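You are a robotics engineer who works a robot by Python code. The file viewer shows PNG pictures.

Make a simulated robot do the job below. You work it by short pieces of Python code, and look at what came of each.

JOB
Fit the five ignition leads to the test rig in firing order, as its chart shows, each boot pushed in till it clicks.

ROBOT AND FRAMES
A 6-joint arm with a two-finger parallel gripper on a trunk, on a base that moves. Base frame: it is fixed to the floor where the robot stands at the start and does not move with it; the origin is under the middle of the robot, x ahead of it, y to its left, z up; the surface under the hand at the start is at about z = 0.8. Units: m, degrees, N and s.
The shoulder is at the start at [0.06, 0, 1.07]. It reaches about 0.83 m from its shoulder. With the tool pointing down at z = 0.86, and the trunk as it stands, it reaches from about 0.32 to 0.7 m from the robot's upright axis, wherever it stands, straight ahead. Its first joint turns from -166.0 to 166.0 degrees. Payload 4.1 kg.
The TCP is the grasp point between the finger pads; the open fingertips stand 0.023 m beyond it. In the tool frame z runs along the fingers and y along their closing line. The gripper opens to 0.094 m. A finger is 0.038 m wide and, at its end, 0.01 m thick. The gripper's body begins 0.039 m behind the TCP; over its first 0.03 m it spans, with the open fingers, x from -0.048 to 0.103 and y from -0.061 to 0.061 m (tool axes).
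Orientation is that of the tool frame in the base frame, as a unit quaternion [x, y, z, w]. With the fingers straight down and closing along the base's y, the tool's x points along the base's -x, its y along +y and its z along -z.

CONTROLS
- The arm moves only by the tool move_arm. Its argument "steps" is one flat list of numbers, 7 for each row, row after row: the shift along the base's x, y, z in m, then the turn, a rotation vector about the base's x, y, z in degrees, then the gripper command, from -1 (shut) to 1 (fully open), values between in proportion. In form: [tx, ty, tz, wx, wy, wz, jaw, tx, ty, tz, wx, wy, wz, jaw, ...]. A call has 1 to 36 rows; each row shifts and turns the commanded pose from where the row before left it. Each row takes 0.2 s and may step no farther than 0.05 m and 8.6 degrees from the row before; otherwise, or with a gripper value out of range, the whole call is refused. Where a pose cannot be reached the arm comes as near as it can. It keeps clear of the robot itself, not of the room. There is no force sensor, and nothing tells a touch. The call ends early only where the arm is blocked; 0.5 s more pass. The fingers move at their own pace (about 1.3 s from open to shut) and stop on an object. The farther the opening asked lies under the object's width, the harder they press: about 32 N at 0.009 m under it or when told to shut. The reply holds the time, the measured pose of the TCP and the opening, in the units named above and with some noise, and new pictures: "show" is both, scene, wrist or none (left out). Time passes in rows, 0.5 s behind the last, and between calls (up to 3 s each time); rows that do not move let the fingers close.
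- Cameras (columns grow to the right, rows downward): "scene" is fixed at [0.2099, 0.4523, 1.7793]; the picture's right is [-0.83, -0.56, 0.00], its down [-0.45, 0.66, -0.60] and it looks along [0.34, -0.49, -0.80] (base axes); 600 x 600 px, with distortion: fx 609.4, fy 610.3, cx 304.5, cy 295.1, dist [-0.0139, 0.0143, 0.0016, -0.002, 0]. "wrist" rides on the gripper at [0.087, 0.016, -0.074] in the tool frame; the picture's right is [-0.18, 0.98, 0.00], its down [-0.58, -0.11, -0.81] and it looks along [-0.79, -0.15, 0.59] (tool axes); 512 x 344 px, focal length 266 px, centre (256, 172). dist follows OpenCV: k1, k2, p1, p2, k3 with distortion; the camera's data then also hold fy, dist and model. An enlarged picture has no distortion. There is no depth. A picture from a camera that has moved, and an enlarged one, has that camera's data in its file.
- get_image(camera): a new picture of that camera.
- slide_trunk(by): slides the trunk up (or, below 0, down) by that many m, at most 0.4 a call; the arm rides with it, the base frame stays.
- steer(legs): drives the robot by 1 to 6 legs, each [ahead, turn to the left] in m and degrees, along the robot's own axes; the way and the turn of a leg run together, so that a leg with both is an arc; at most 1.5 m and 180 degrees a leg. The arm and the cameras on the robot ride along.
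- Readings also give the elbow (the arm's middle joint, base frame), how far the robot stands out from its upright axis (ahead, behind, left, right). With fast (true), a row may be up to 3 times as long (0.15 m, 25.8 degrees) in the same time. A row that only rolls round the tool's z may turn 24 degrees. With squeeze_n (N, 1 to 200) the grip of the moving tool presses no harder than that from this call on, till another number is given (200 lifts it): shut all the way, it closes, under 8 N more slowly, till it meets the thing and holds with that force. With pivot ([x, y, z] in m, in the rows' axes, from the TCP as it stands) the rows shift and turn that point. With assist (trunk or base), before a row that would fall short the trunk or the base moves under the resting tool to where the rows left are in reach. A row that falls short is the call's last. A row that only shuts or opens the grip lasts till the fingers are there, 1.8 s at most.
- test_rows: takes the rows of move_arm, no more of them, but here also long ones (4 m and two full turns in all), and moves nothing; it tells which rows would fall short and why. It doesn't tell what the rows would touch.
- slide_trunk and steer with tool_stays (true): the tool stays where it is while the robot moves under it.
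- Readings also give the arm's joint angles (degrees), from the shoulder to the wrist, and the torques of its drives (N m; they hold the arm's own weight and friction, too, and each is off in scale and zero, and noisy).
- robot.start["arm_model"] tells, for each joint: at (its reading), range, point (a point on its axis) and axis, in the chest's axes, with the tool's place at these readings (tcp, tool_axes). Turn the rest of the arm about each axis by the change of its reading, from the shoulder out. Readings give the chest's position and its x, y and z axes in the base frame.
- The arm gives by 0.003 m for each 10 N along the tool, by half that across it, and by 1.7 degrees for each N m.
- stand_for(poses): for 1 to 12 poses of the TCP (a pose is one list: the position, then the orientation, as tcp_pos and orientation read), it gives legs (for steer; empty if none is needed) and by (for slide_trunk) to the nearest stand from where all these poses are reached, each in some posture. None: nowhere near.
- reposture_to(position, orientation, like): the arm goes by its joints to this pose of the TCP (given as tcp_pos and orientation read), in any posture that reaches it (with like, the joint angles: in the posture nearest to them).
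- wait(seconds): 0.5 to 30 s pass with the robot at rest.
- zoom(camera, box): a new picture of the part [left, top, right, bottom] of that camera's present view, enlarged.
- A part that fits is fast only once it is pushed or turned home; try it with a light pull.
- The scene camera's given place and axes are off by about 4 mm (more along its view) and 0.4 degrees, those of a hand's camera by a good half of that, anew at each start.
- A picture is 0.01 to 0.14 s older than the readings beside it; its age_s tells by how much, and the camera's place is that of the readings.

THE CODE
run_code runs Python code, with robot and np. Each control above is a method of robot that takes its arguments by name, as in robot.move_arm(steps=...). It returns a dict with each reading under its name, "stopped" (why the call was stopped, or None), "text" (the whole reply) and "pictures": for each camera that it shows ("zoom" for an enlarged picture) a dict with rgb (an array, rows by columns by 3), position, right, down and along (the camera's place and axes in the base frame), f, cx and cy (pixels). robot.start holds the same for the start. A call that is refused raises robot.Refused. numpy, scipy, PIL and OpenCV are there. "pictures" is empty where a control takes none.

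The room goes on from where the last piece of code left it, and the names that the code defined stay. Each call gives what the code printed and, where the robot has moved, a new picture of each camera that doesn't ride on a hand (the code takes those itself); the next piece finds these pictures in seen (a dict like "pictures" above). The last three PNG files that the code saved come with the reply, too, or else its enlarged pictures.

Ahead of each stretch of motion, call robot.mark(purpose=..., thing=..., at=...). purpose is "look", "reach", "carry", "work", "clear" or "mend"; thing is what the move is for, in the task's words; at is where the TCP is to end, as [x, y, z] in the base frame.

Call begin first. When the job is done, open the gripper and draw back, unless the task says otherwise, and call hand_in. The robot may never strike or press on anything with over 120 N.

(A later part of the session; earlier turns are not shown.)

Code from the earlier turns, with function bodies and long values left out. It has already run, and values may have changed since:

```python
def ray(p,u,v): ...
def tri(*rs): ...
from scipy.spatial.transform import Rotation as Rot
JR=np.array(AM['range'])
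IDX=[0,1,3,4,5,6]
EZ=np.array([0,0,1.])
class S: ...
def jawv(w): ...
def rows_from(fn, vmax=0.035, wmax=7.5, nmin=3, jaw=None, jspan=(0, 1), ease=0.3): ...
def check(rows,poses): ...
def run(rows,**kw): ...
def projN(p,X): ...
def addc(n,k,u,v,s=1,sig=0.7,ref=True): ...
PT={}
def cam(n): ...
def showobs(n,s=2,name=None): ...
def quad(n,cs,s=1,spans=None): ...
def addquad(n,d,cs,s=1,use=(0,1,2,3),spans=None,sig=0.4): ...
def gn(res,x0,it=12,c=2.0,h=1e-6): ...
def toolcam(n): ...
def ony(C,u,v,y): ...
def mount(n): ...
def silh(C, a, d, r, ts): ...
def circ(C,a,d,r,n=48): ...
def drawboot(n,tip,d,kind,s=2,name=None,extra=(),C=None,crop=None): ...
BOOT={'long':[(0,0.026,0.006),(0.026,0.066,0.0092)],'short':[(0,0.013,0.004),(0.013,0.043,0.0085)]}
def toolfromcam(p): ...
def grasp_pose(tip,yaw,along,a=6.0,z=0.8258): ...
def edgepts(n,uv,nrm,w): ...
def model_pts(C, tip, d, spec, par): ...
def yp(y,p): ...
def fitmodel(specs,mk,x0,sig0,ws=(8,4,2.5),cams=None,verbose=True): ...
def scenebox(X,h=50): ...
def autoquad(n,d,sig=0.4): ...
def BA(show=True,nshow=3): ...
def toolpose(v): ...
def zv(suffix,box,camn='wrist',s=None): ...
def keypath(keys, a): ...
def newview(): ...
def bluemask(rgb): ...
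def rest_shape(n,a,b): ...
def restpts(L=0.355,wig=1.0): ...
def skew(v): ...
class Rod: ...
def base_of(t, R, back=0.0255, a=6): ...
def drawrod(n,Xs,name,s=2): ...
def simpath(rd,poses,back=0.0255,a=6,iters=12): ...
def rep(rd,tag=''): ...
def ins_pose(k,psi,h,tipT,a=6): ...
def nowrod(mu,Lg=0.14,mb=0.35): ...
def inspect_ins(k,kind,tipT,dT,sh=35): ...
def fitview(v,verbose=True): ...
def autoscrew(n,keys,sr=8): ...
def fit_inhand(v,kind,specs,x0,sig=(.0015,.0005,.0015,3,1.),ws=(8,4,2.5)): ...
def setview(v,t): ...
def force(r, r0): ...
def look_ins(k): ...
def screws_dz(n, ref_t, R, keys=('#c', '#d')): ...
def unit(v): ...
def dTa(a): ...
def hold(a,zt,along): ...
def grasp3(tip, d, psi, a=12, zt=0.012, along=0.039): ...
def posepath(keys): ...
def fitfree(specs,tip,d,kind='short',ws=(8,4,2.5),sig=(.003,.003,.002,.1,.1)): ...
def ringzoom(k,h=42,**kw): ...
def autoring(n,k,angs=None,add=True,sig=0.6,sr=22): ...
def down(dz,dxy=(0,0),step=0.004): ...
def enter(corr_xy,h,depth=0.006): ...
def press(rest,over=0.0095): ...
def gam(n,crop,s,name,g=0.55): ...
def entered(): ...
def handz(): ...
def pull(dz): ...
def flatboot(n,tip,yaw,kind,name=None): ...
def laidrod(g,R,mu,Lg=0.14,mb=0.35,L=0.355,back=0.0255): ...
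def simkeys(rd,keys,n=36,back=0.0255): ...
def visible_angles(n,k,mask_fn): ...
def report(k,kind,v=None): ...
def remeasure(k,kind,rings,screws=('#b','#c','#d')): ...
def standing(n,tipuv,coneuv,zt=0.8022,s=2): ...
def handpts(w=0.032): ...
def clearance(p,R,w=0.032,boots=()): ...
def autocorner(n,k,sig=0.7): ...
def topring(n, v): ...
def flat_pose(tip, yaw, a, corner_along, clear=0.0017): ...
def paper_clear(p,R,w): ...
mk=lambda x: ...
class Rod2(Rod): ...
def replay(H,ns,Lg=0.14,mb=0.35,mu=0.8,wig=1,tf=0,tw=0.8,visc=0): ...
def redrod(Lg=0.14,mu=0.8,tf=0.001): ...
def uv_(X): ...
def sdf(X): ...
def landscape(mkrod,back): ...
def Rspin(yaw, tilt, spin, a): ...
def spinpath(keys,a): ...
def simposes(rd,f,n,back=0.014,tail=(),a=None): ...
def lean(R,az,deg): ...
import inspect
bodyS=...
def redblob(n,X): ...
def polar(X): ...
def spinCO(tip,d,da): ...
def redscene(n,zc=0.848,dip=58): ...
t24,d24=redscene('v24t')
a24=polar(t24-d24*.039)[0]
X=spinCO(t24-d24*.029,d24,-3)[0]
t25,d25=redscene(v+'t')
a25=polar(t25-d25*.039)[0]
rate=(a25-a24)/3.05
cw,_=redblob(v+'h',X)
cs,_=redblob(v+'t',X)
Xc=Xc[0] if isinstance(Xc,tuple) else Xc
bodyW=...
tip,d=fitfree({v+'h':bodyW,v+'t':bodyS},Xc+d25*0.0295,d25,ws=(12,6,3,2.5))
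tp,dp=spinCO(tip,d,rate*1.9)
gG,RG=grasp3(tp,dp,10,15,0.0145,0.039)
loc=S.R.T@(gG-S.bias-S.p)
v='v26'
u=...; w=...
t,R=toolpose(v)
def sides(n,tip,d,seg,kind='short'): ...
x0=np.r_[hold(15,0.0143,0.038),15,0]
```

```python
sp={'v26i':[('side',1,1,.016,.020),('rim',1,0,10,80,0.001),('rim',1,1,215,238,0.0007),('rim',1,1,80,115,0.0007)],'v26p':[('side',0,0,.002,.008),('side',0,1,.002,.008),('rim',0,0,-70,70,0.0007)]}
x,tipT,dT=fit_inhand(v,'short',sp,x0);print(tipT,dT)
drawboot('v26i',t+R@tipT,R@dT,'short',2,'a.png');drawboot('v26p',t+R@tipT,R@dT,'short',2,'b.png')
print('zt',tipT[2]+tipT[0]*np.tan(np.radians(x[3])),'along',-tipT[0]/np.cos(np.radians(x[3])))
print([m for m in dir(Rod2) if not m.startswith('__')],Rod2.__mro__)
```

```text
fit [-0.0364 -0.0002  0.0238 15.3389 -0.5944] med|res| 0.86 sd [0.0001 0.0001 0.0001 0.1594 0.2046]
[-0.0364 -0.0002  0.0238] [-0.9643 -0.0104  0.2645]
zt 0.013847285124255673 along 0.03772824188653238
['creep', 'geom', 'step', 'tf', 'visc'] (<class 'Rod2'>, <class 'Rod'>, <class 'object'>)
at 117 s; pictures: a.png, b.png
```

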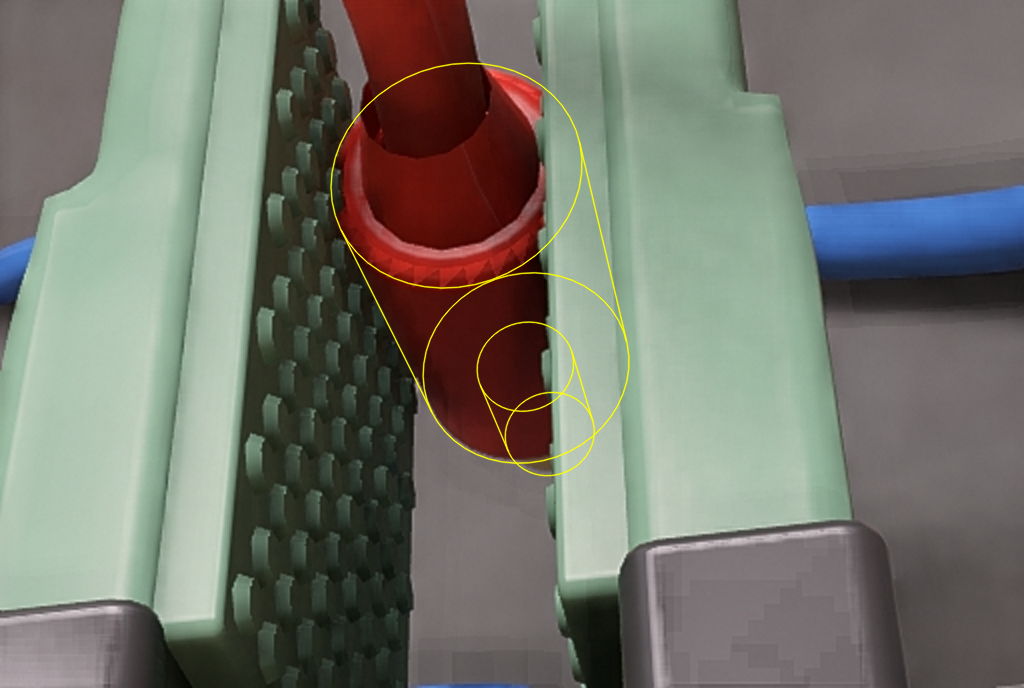

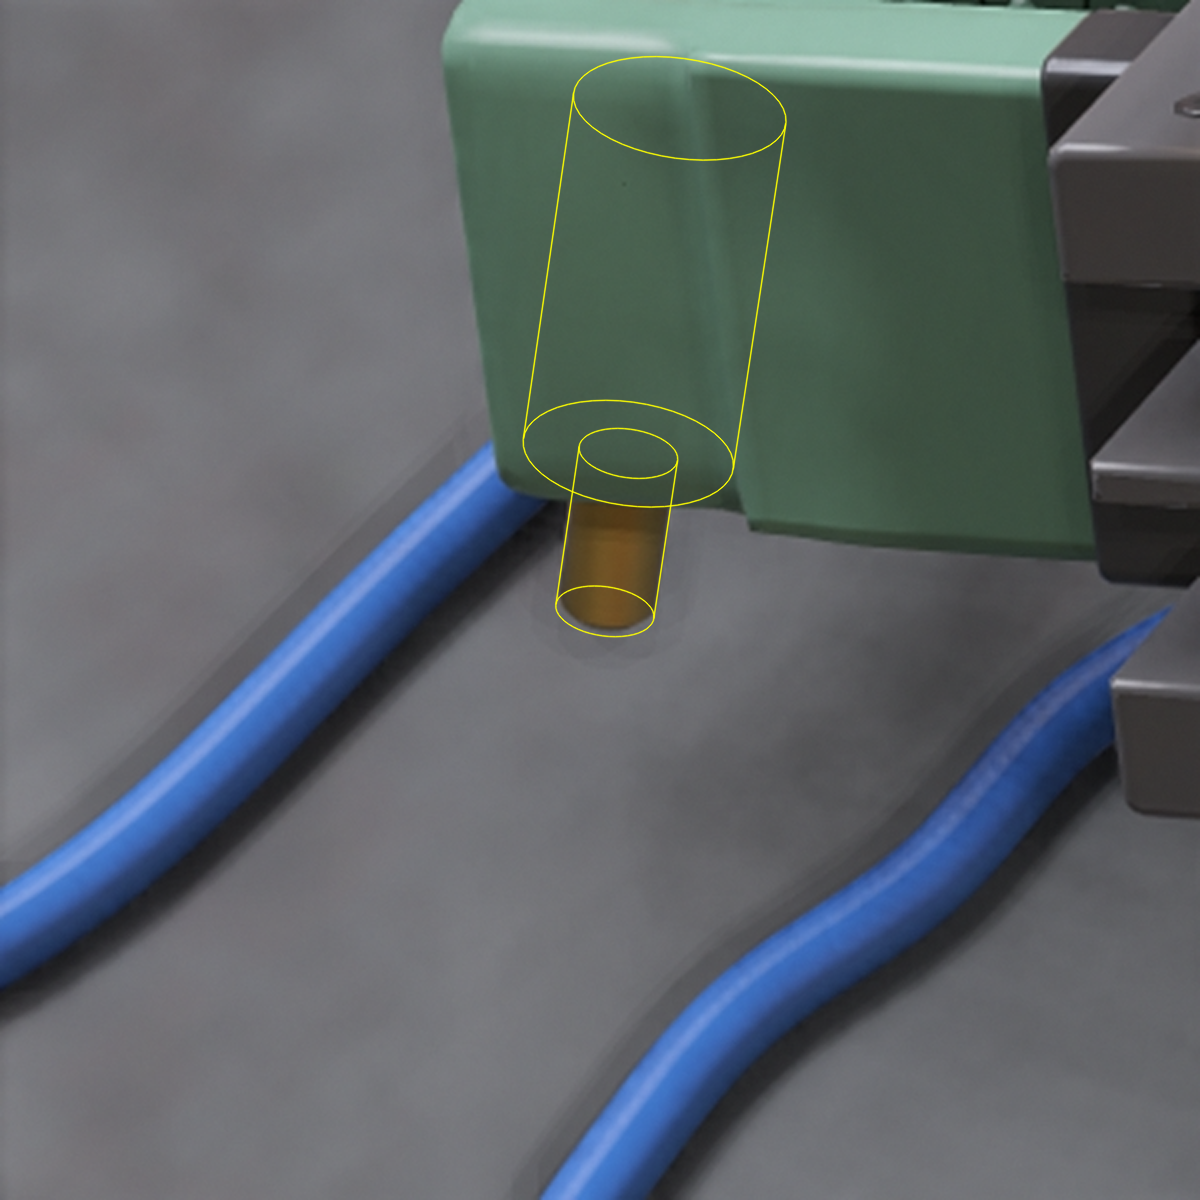

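```python
aR=15.3;tipT=np.array([-0.0365,-0.0001,0.0237]);dT=dTa(aR)
class Clamp2:
    # rod between two clamps; frames have x along the cable from A to B
    def __init__(s,L,Lg=0.14,tw=0.8,n=20):
        s.n=n;s.l=L/n;s.k=np.tile(Lg**3/s.l*np.array([tw,1,1]),(n+1,1));s.k[0]*=2;s.k[-1]*=2;s.th=np.zeros((n+1,3))
    def geom(s,th,pA,RA):
        Q=Rot.from_rotvec(th).as_matrix();R=RA;X=[pA];Rp=[]
        for i in range(s.n+1):
            Rp.append(R);R=R@Q[i]
            if i<s.n: X.append(X[-1]+R[:,0]*s.l)
        return np.array(X),R,np.array(Rp)
    def solve(s,pA,RA,pB,RB,free_spin=False,it=40):
        n=s.n;M=(np.arange(n+1)[None,:]<np.arange(n+1)[:,None]);kp,kr=3e3,3e1
        def en(th):
            X,R,Rp=s.geom(th,pA,RA);er=np.cross(RB[:,0],R[:,0]) if free_spin else Rot.from_matrix(R@RB.T).as_rotvec()
            return 0.5*(s.k*th**2).sum()+s.l*X[:,2].sum()+0.5*kp*((X[-1]-pB)**2).sum()+0.5*kr*er@er,X,R,Rp,er
        for _ in range(it):
            E,X,R,Rp,er=en(s.th);a=np.linalg.norm(s.th,axis=1)[:,None,None]+1e-9;K=skew(s.th);Jw=Rp@(np.eye(3)+(1-np.cos(a))/a**2*K+(a-np.sin(a))/a**3*K@K)
            J=(-(skew(X[:,None,:]-X[None,:,:])@Jw[None])*M[:,:,None,None]).transpose(0,2,1,3).reshape(n+1,3,-1);Jr=Jw.transpose(1,0,2).reshape(3,-1)
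            if free_spin: Jr=(np.eye(3)-np.outer(R[:,0],R[:,0]))@Jr
            g=(s.k*s.th).ravel()+s.l*J[:,2].sum(0)+kp*(X[-1]-pB)@J[-1]+kr*er@Jr;H=np.diag(s.k.ravel())+kp*J[-1].T@J[-1]+kr*Jr.T@Jr
            d=-np.linalg.solve(H,g).reshape(-1,3);al=min(1,0.1/np.abs(d).max())
            for _ in range(10):
                if en(s.th+al*d)[0]<E:break
                al*=0.5
            s.th=s.th+al*d
            if np.abs(al*d).max()<1e-5:break
        s.X,s.Rend,_=s.geom(s.th,pA,RA);return s.X
def endframe(p,R,tipT,dT,back=0.051):
    d=R@dT;return p+R@tipT-d*back,np.array([d,R[:,1],np.cross(d,R[:,1])]).T
def start2(L,pA,p,R,tipT,dT):
    pB,RB=endframe(p,R,tipT,dT);h=unit((pB-pA)*[1,1,0]);RA=np.array([EZ,np.cross(EZ,h),np.cross(EZ,np.cross(EZ,h))]).T
    rd=Clamp2(L);rd.th[:,1]=np.arccos(RB[2,0])/(rd.n+1);rd.solve(pA,RA,pB,RB,True,300);rd.off=RB.T@rd.Rend;rd.A=(pA,RA);return rd
def carry2(rd,poses):
    out=[]
    for p,R in poses:
        pB,RB=endframe(p,R,tipT,dT);out.append(rd.solve(*rd.A,pB,RB@rd.off,it=120).copy())
    return out
def hand_gap(X,p,R,skip=2):
    Xd=np.vstack([X[:-skip-1]+(X[1:-skip]-X[:-skip-1])*f for f in (0,.33,.66)]);return {k:round(float(np.linalg.norm((p+H@R.T)[:,None]-Xd[None],axis=2).min()-0.0035)*1000) for k,H in handpts(0.014).items()}
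S.bias=np.array([0.0010,-0.0006,0.0013])
rd=start2(0.287,PT['CO']+EZ*0.037,S.p+S.bias,S.R,tipT,dT);drawrod('v26t',[rd.X],'a.png') if False else None
print(rd.X[::2].round(3))
res={}
for psi in (-12,-5,5):
    g,Rg=ins_pose('TC',psi,0.004,tipT,aR);g=g-S.bias
    Rm=Rot.from_rotvec(0.6*Rot.from_matrix(Rg@S.R.T).as_rotvec()).as_matrix()@S.R
    f=posepath([((0.515,-0.075,0.925),Rm),((0.495,-0.19,0.962),Rg),((0.525,-0.278,0.966),Rg),(g+[0,0,0.010],Rg)])
    rows,poses=rows_from(f);Q=check(rows,poses)
    rd=start2(0.287,PT['CO']+EZ*0.037,S.p+S.bias,S.R,tipT,dT);Xs=carry2(rd,[(p+S.bias,R) for p,R in poses]+[(g+S.bias-EZ*0.018,Rg)])
    print(psi,'twist',np.degrees(rd.th[:,0].sum()).round(),[min(hand_gap(X,p+S.bias,R).values()) for X,(p,R) in zip(Xs,poses)],hand_gap(Xs[-1],g+S.bias-EZ*0.018,Rg));print(Xs[-1][::2].round(3))
    print(clearance(g+S.bias-EZ*0.018,Rg,0.024,('T3','T4')),clearance(g+S.bias-EZ*0.018,Rg,0.014,('T3','T4')))
```

```text
[[ 0.646 -0.191  0.938]
 [ 0.644 -0.184  0.965]
 [ 0.637 -0.166  0.986]
 [ 0.628 -0.14   0.995]
 [ 0.619 -0.113  0.992]
 [ 0.611 -0.089  0.98 ]
 [ 0.603 -0.068  0.962]
 [ 0.597 -0.05   0.94 ]
 [ 0.592 -0.035  0.916]
 [ 0.588 -0.022  0.892]
 [ 0.583 -0.008  0.867]]
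rows 15 end q [ 37.  42.   0. 108. 148.  49.  16.] margins [125.  68.   9.  -1.  49. 137.] maxstep 7.0 ikerr 0.0
-12 twist 276.0 [23, 23, 24, 24, 24, 24, 24, 24, 24, 24, 23, 23, 23, 23, 23] {'fingers': 22, 'body': 38, 'cam': 42, 'wrist': 79}
[[ 0.646 -0.191  0.938]
 [ 0.648 -0.193  0.966]
 [ 0.65  -0.198  0.995]
 [ 0.647 -0.208  1.021]
 [ 0.635 -0.224  1.042]
 [ 0.618 -0.244  1.05 ]
 [ 0.6   -0.265  1.042]
 [ 0.589 -0.281  1.021]
 [ 0.586 -0.291  0.994]
 [ 0.588 -0.296  0.966]
 [ 0.59  -0.298  0.938]]
{'fingers': ('TC', 3.5), 'body': ('T1', 26.0), 'cam': ('bootT4', 105.3), 'wrist': ('cap', 69.9)} {'fingers': ('TC', 2.9), 'body': ('T1', 26.0), 'cam': ('bootT4', 105.3), 'wrist': ('cap', 69.9)}
rows 15 end q [ 39.  43.   0. 106. 135.  51.  22.] margins [122.  68.  10.   8.  49. 137.] maxstep 7.0 ikerr 0.0
-5 twist 269.0 [23, 23, 24, 24, 24, 24, 24, 24, 24, 24, 24, 23, 23, 23, 23] {'fingers': 22, 'body': 39, 'cam': 43, 'wrist': 80}
[[ 0.646 -0.191  0.938]
 [ 0.648 -0.193  0.966]
 [ 0.65  -0.198  0.995]
 [ 0.646 -0.208  1.021]
 [ 0.635 -0.223  1.042]
 [ 0.618 -0.244  1.05 ]
 [ 0.6   -0.265  1.042]
 [ 0.589 -0.281  1.021]
 [ 0.586 -0.291  0.995]
 [ 0.588 -0.296  0.966]
 [ 0.59  -0.298  0.938]]
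{'fingers': ('bootT4', 2.9), 'body': ('T2', 24.4), 'cam': ('bootT4', 103.4), 'wrist': ('cap', 69.9)} {'fingers': ('TC', 2.9), 'body': ('T2', 24.4), 'cam': ('bootT4', 103.4), 'wrist': ('cap', 69.9)}
rows 15 end q [ 42.  46.   0. 101. 119.  54.  30.] margins [119.  68.  12.  15.  49. 137.] maxstep 7.0 ikerr 0.0
5 twist 260.0 [23, 23, 24, 24, 24, 24, 24, 24, 24, 24, 24, 23, 23, 23, 23] {'fingers': 22, 'body': 39, 'cam': 45, 'wrist': 81}
[[ 0.646 -0.191  0.938]
 [ 0.648 -0.193  0.966]
 [ 0.649 -0.198  0.995]
 [ 0.646 -0.207  1.021]
 [ 0.635 -0.223  1.042]
 [ 0.618 -0.244  1.05 ]
 [ 0.6   -0.265  1.042]
 [ 0.589 -0.281  1.021]
 [ 0.586 -0.291  0.995]
 [ 0.588 -0.296  0.966]
 [ 0.59  -0.298  0.938]]
{'fingers': ('bootT4', 1.3), 'body': ('T2', 21.6), 'cam': ('bootT4', 100.4), 'wrist': ('T2', 69.6)} {'fingers': ('TC', 2.9), 'body': ('T2', 21.6), 'cam': ('bootT4', 100.4), 'wrist': ('T2', 69.6)}
at 117 s; pictures: none, as the robot has not moved
```

```python
psi=-7
g,Rg=ins_pose('TC',psi,0.004,tipT,aR);g=g-S.bias
sl=lambda f:Rot.from_rotvec(f*Rot.from_matrix(Rg@S.R.T).as_rotvec()).as_matrix()@S.R
f=posepath([((0.52,-0.075,0.922),sl(0.45)),((0.50,-0.19,0.958),sl(0.85)),((0.528,-0.277,0.964),Rg),(g+[0,0,0.006],Rg)])
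rows,poses=rows_from(f,vmax=0.032);Q=check(rows,poses)
print([min(v[1] for v in clearance(p+S.bias,R,0.014,('T3','T4','CO')).values()) for p,R in poses]);print([round(float(sdf((p+S.bias+R@tipT)[None]).min())*1000) for p,R in poses])
marg=np.minimum(Q-JR[:,0],JR[:,1]-Q)[:,IDX].min()
if marg>4:
    robot.mark(purpose='carry',thing='red ignition lead boot to the centre tower',at=[float(x) for x in g])
    r=run(list(rows)+down(-0.006,step=0.003));rfree=r;v=newview();inspect_ins('TC','short',tipT,dT)
```

```text
rows 15 end q [ 39.  44.   0. 106. 139.  50.  20.] margins [123.  68.  12.  12.  49. 137.] maxstep 6.0 ikerr 0.0
[27.5, 38.2, 55.2, 74.0, 89.8, 102.3, 110.9, 97.2, 75.7, 57.9, 48.2, 40.1, 31.5, 16.1, 11.3]
[26, 36, 52, 69, 84, 96, 106, 112, 86, 60, 40, 28, 19, 11, 10]
t 121.0 tcp [ 0.575  -0.2951  0.9458] err mm [-0.8  0.3  0.8] rot [-0.07 -0.23 -0.11] w 0.014 q [38.4, 44.6, 0.0, 105.9, 139.5, 50.9, 19.3] chest [0.0001, -0.0004, 1.0696]
v27 tool [ 0.5754 -0.2957  0.9459] cam-cmd [-2.1 -0.7  0.5] [ 0.02 -0.2   0.01]
tip - socket mm [-1.24  0.3   3.69] axis [ 0.0035  0.0004 -1.    ]
at 121 s; pictures: scene, a.png, b.png, c.png
```

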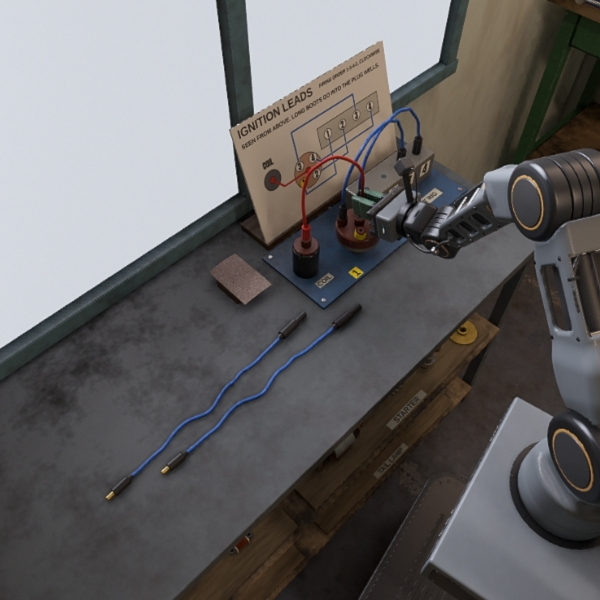

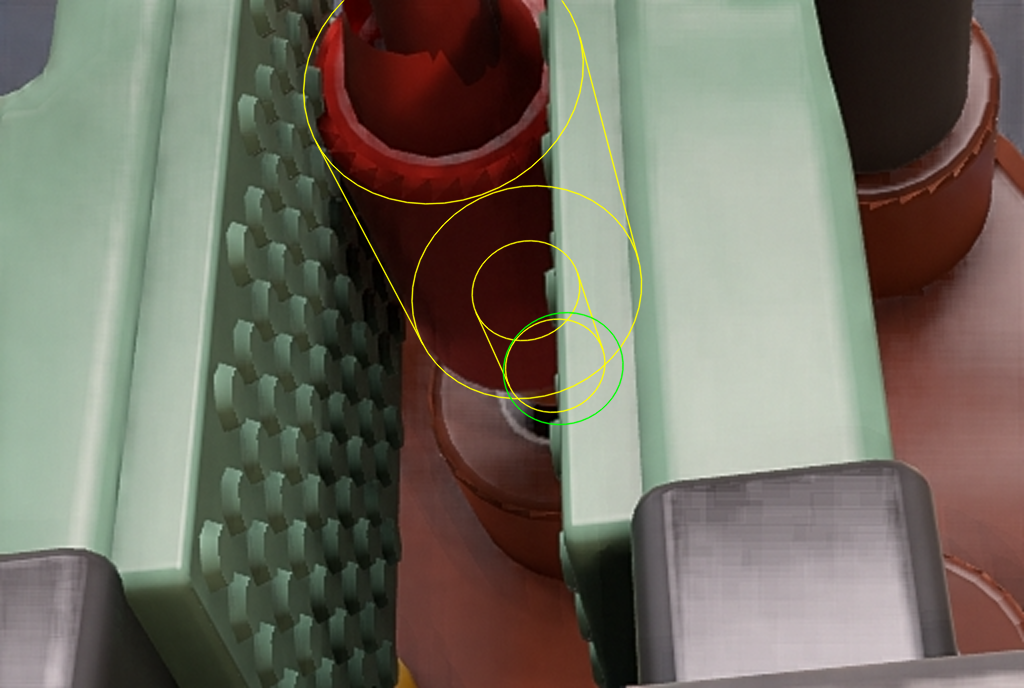

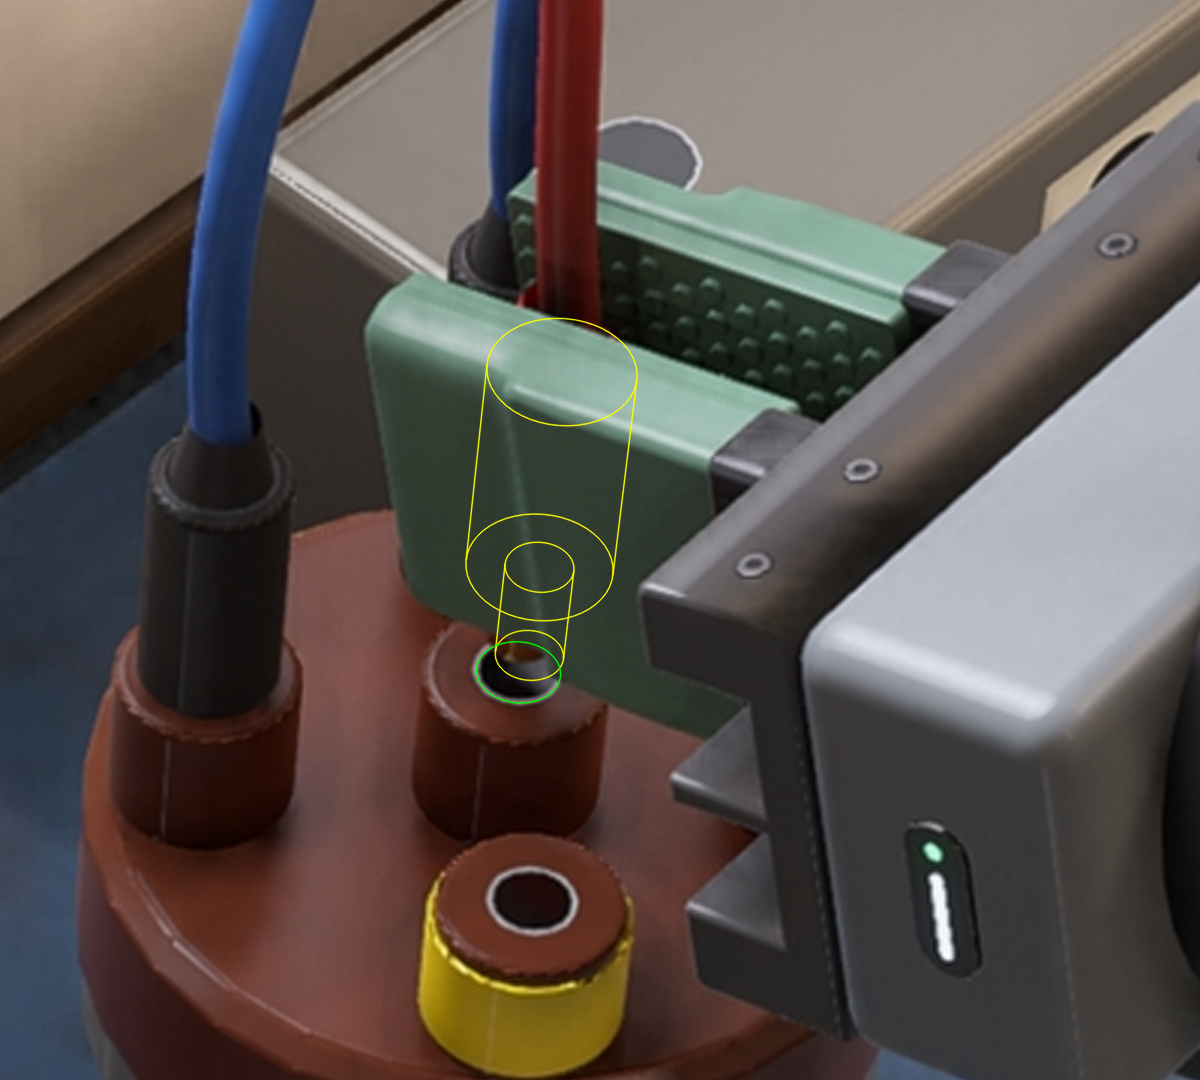

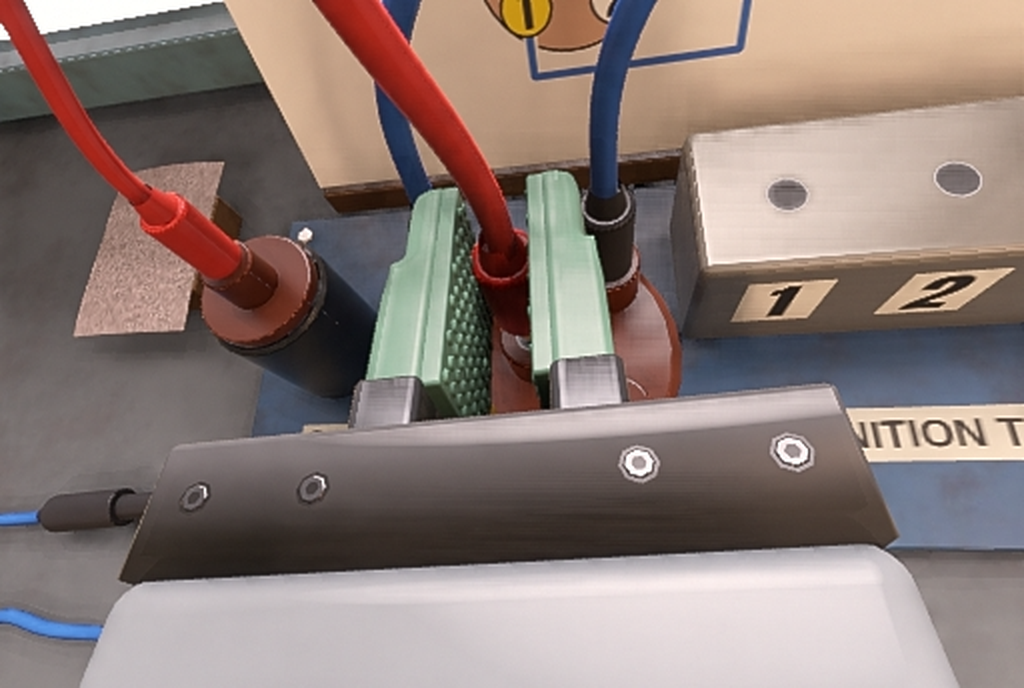

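```python
v='v27'
ringzoom('W1');ringzoom('W2')
for k,(u,w) in {'#b':(1116,244),'#c':(861,469),'#d':(753,565)}.items(): addc('v27t',k,u+360,w+360,3,0.7,False)
fitview(v);e=report('TC','short')
zv('q',scenebox(PT['TC']+EZ*0.004,18),'scene');t,R=toolpose(v);drawboot('v27q',t+R@tipT,R@dT,'short',4,'c.png',[(PT['TC'],EZ,0.00462)],crop=(180,180,420,420))
```

```text
ring [253.19 186.57] r 6.93 n 48 rms 0.087
    v27rW1 W1 shift mm [-1.67  1.07  0.  ]
ring [311.17 184.64] r 6.94 n 60 rms 0.089
    v27rW2 W2 shift mm [-1.52  1.2   0.  ]
view v27 [ 1.37 -0.73  0.41] [-0.03 -0.02 -0.04] res [ 0.  -0.7  0.2  0.5  0.6 -0.5  0.1  0.1 -0.1 -0.2] true-cmd [ 0.99 -1.05  1.35]
tip - socket mm [ 0.14 -0.46  4.1 ] axis [ 0.0038 -0.0001 -1.    ] bias [ 0.99 -1.05  1.35]
at 125 s; pictures: a.png, b.png, c.png
```

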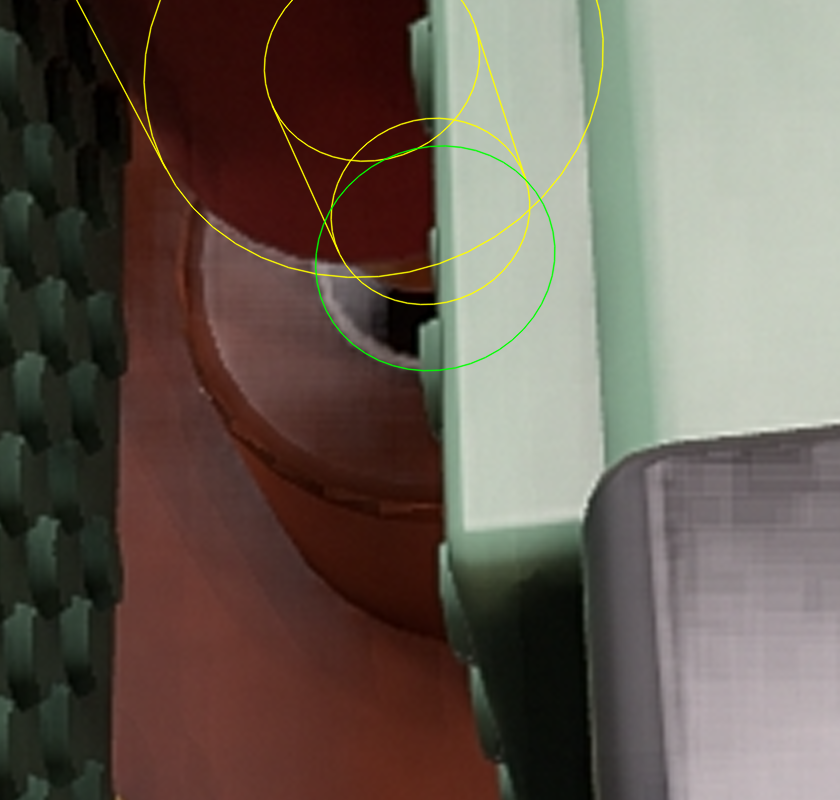

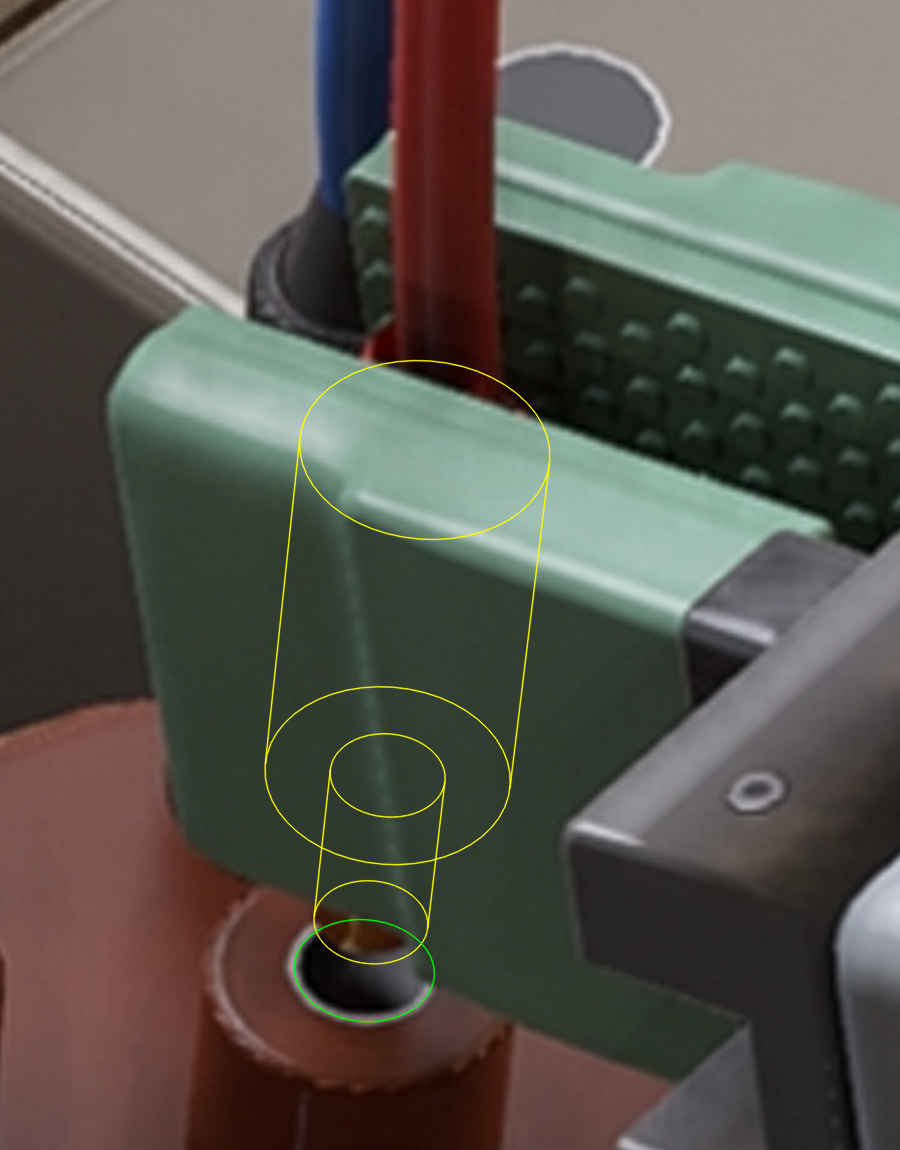

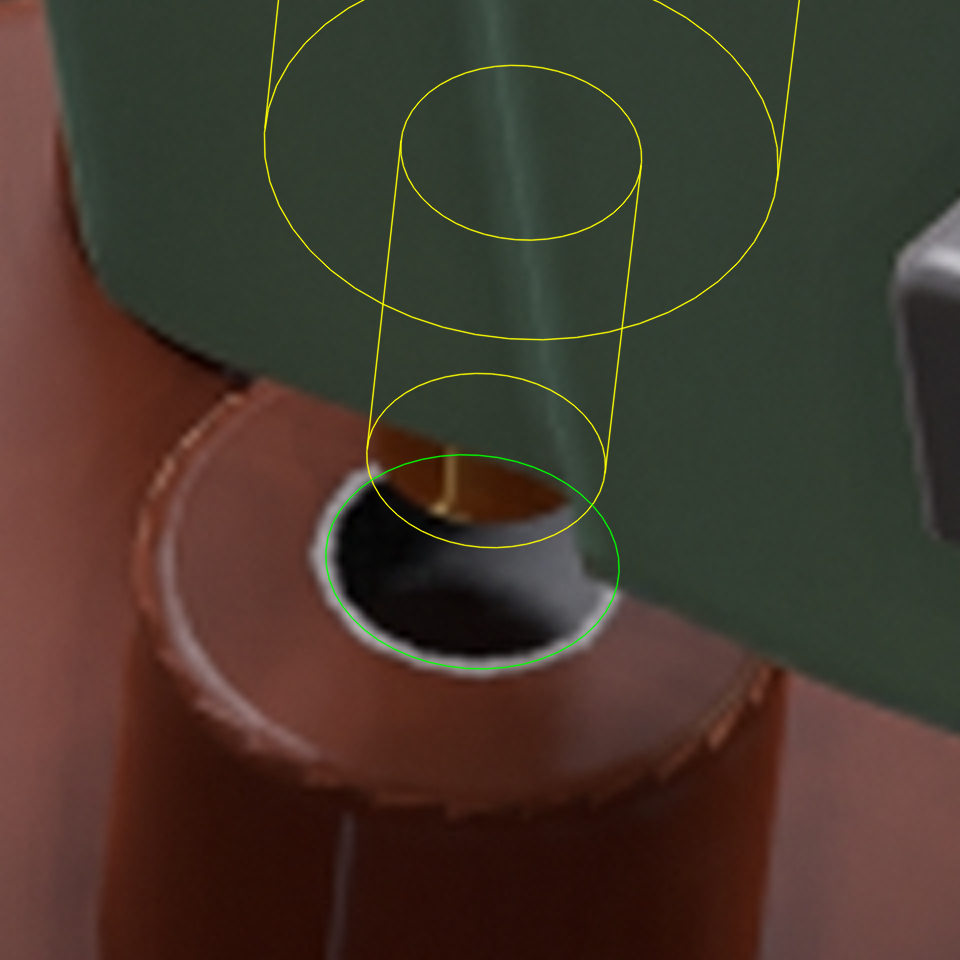

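```python
S.bias=toolpose('v27')[0]-S.p
robot.mark(purpose='work',thing='red ignition lead boot into the centre tower',at=[float(x) for x in S.p+[-e[0],-e[1],-e[2]-0.0138]])
ok=enter(-e[:2]+[0.00015,0.0001],e[2],0.006)
if ok:
    press(0.0138-0.006,0.008)
print(ok,handz(),'expected',PT['TC'][2]-0.0138-(S.R@tipT)[2]);look_ins('TC')
```

```text
t 126.5 tcp [ 0.5756 -0.2947  0.9369] err mm [-0.2  0.1  2. ] rot [-0.05 -0.32  0.05] w 0.014 q [38.3, 45.8, 0.0, 105.6, 140.2, 51.5, 18.4] chest [-0.0004, -0.0003, 1.0697]
entered? F [ 1.6  0.2 -5. ] lag mm 0.7
t 127.5 tcp [ 0.5768 -0.2956  0.9275] err mm [ 0.7 -0.8  8.4] rot [-0.25 -0.95  0.07] w 0.0139 q [38.4, 47.8, 0.0, 104.8, 140.8, 53.0, 17.3] chest [-0.0014, 0.0002, 1.0707]
pressed F [  3.2  -0.9 -17.4] lag mm 7.1 over 8.0
True 0.9276664166200386 expected 0.9284888371898989
at 128 s; pictures: scene, c.png, b.png
```

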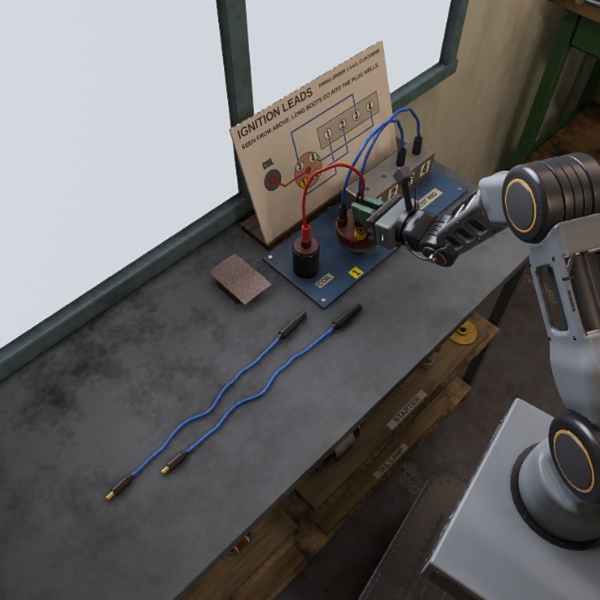

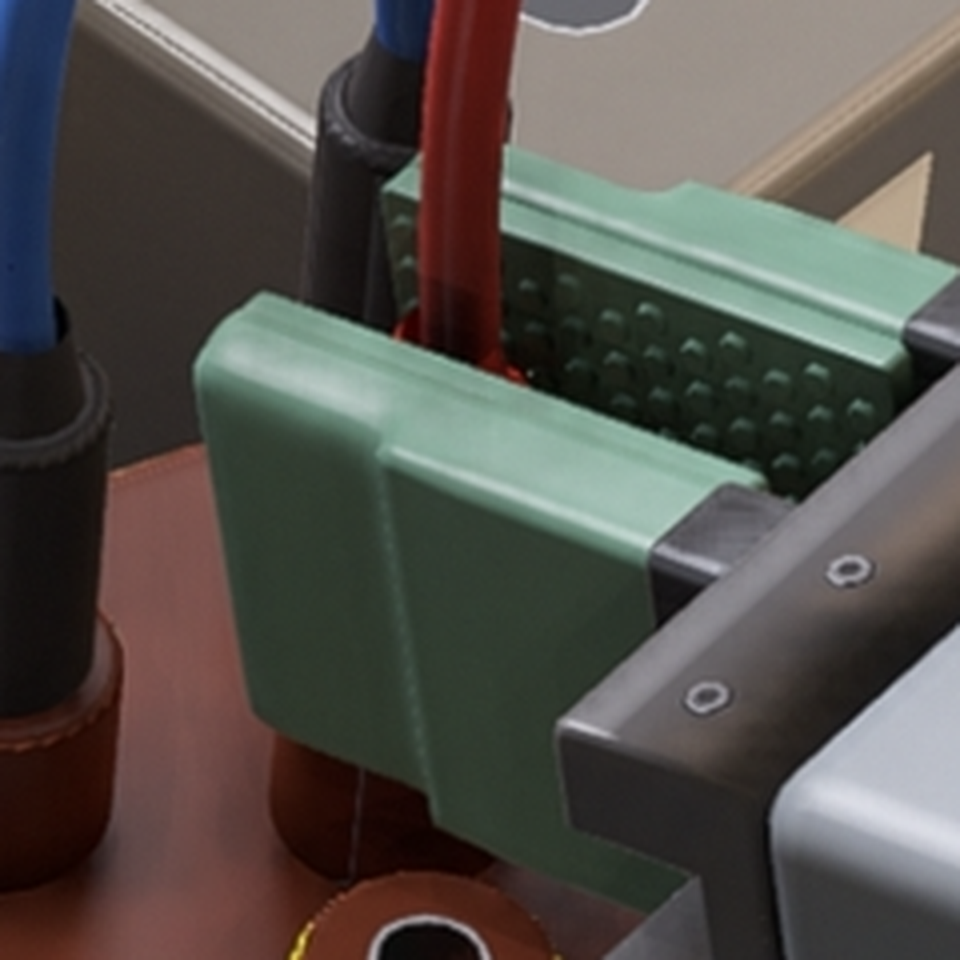

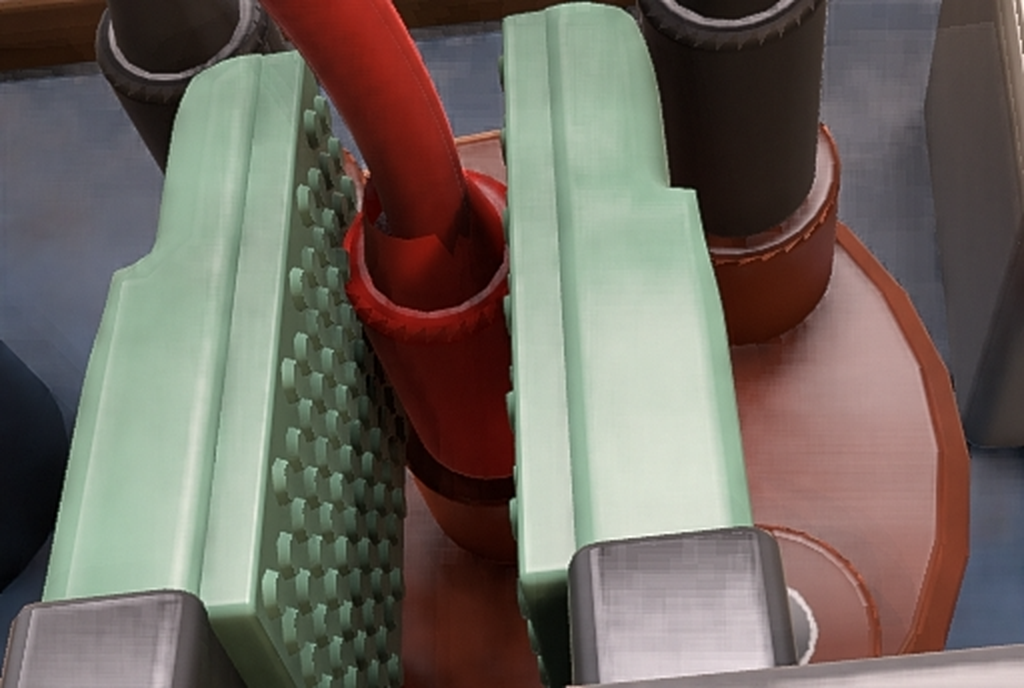

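```python
robot.mark(purpose='work',thing='light pull on the red boot in the centre tower',at=[float(x) for x in S.p+[0,0,0.0115]])
pull(0.0115);print(handz());look_ins('TC')
zv('B',[305,280,385,360],'scene');zv('C',[255,285,335,365],'scene')
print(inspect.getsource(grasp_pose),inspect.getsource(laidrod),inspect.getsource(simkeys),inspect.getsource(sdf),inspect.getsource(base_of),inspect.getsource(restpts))
tB,yB=flatboot('v27B',np.array([0.507,-0.175,0.8094]),-101.6,'long','a.png');tC,yC=flatboot('v27C',np.array([0.585,-0.10,0.8094]),-97.5,'long')
print(tB,yB,tC,yC)
```

```text
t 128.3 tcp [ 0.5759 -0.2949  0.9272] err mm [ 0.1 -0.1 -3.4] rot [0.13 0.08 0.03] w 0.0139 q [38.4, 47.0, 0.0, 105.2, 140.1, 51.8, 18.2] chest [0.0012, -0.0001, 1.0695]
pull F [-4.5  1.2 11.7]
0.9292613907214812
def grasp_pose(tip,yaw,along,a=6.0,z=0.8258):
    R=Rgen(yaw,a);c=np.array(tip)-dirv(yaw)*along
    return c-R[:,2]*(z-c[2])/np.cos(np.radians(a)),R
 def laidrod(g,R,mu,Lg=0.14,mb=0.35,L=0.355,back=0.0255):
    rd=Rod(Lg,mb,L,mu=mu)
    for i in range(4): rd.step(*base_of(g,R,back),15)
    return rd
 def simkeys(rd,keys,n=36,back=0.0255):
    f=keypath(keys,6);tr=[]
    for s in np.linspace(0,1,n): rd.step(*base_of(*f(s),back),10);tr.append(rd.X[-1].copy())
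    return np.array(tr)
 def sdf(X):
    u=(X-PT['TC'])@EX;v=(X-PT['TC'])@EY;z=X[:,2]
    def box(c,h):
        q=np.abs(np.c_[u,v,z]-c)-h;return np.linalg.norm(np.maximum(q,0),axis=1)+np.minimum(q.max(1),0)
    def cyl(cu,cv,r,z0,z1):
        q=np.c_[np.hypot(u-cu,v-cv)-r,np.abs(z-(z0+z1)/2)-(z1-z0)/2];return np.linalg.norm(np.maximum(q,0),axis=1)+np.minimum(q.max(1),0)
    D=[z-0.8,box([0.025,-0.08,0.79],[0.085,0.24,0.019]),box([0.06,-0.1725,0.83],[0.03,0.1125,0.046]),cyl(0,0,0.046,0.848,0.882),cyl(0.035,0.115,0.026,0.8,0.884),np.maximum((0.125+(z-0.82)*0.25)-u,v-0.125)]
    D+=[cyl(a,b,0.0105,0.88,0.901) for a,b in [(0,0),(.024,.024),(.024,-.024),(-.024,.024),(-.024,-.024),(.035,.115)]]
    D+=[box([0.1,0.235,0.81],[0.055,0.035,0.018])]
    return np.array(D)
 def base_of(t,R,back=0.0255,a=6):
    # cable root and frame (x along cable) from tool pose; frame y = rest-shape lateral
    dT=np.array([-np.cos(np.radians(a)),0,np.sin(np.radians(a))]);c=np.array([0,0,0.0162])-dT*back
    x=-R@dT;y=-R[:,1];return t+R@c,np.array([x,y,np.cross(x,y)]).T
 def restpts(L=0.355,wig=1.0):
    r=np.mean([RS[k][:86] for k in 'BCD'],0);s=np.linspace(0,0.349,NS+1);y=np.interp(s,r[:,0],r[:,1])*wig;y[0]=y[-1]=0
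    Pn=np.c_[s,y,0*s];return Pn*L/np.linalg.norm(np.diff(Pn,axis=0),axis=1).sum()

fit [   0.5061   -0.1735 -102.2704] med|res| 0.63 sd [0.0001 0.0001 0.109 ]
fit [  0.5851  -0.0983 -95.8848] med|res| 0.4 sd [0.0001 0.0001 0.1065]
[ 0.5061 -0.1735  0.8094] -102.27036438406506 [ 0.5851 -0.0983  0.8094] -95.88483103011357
at 128 s; pictures: scene, c.png, b.png, a.png
```

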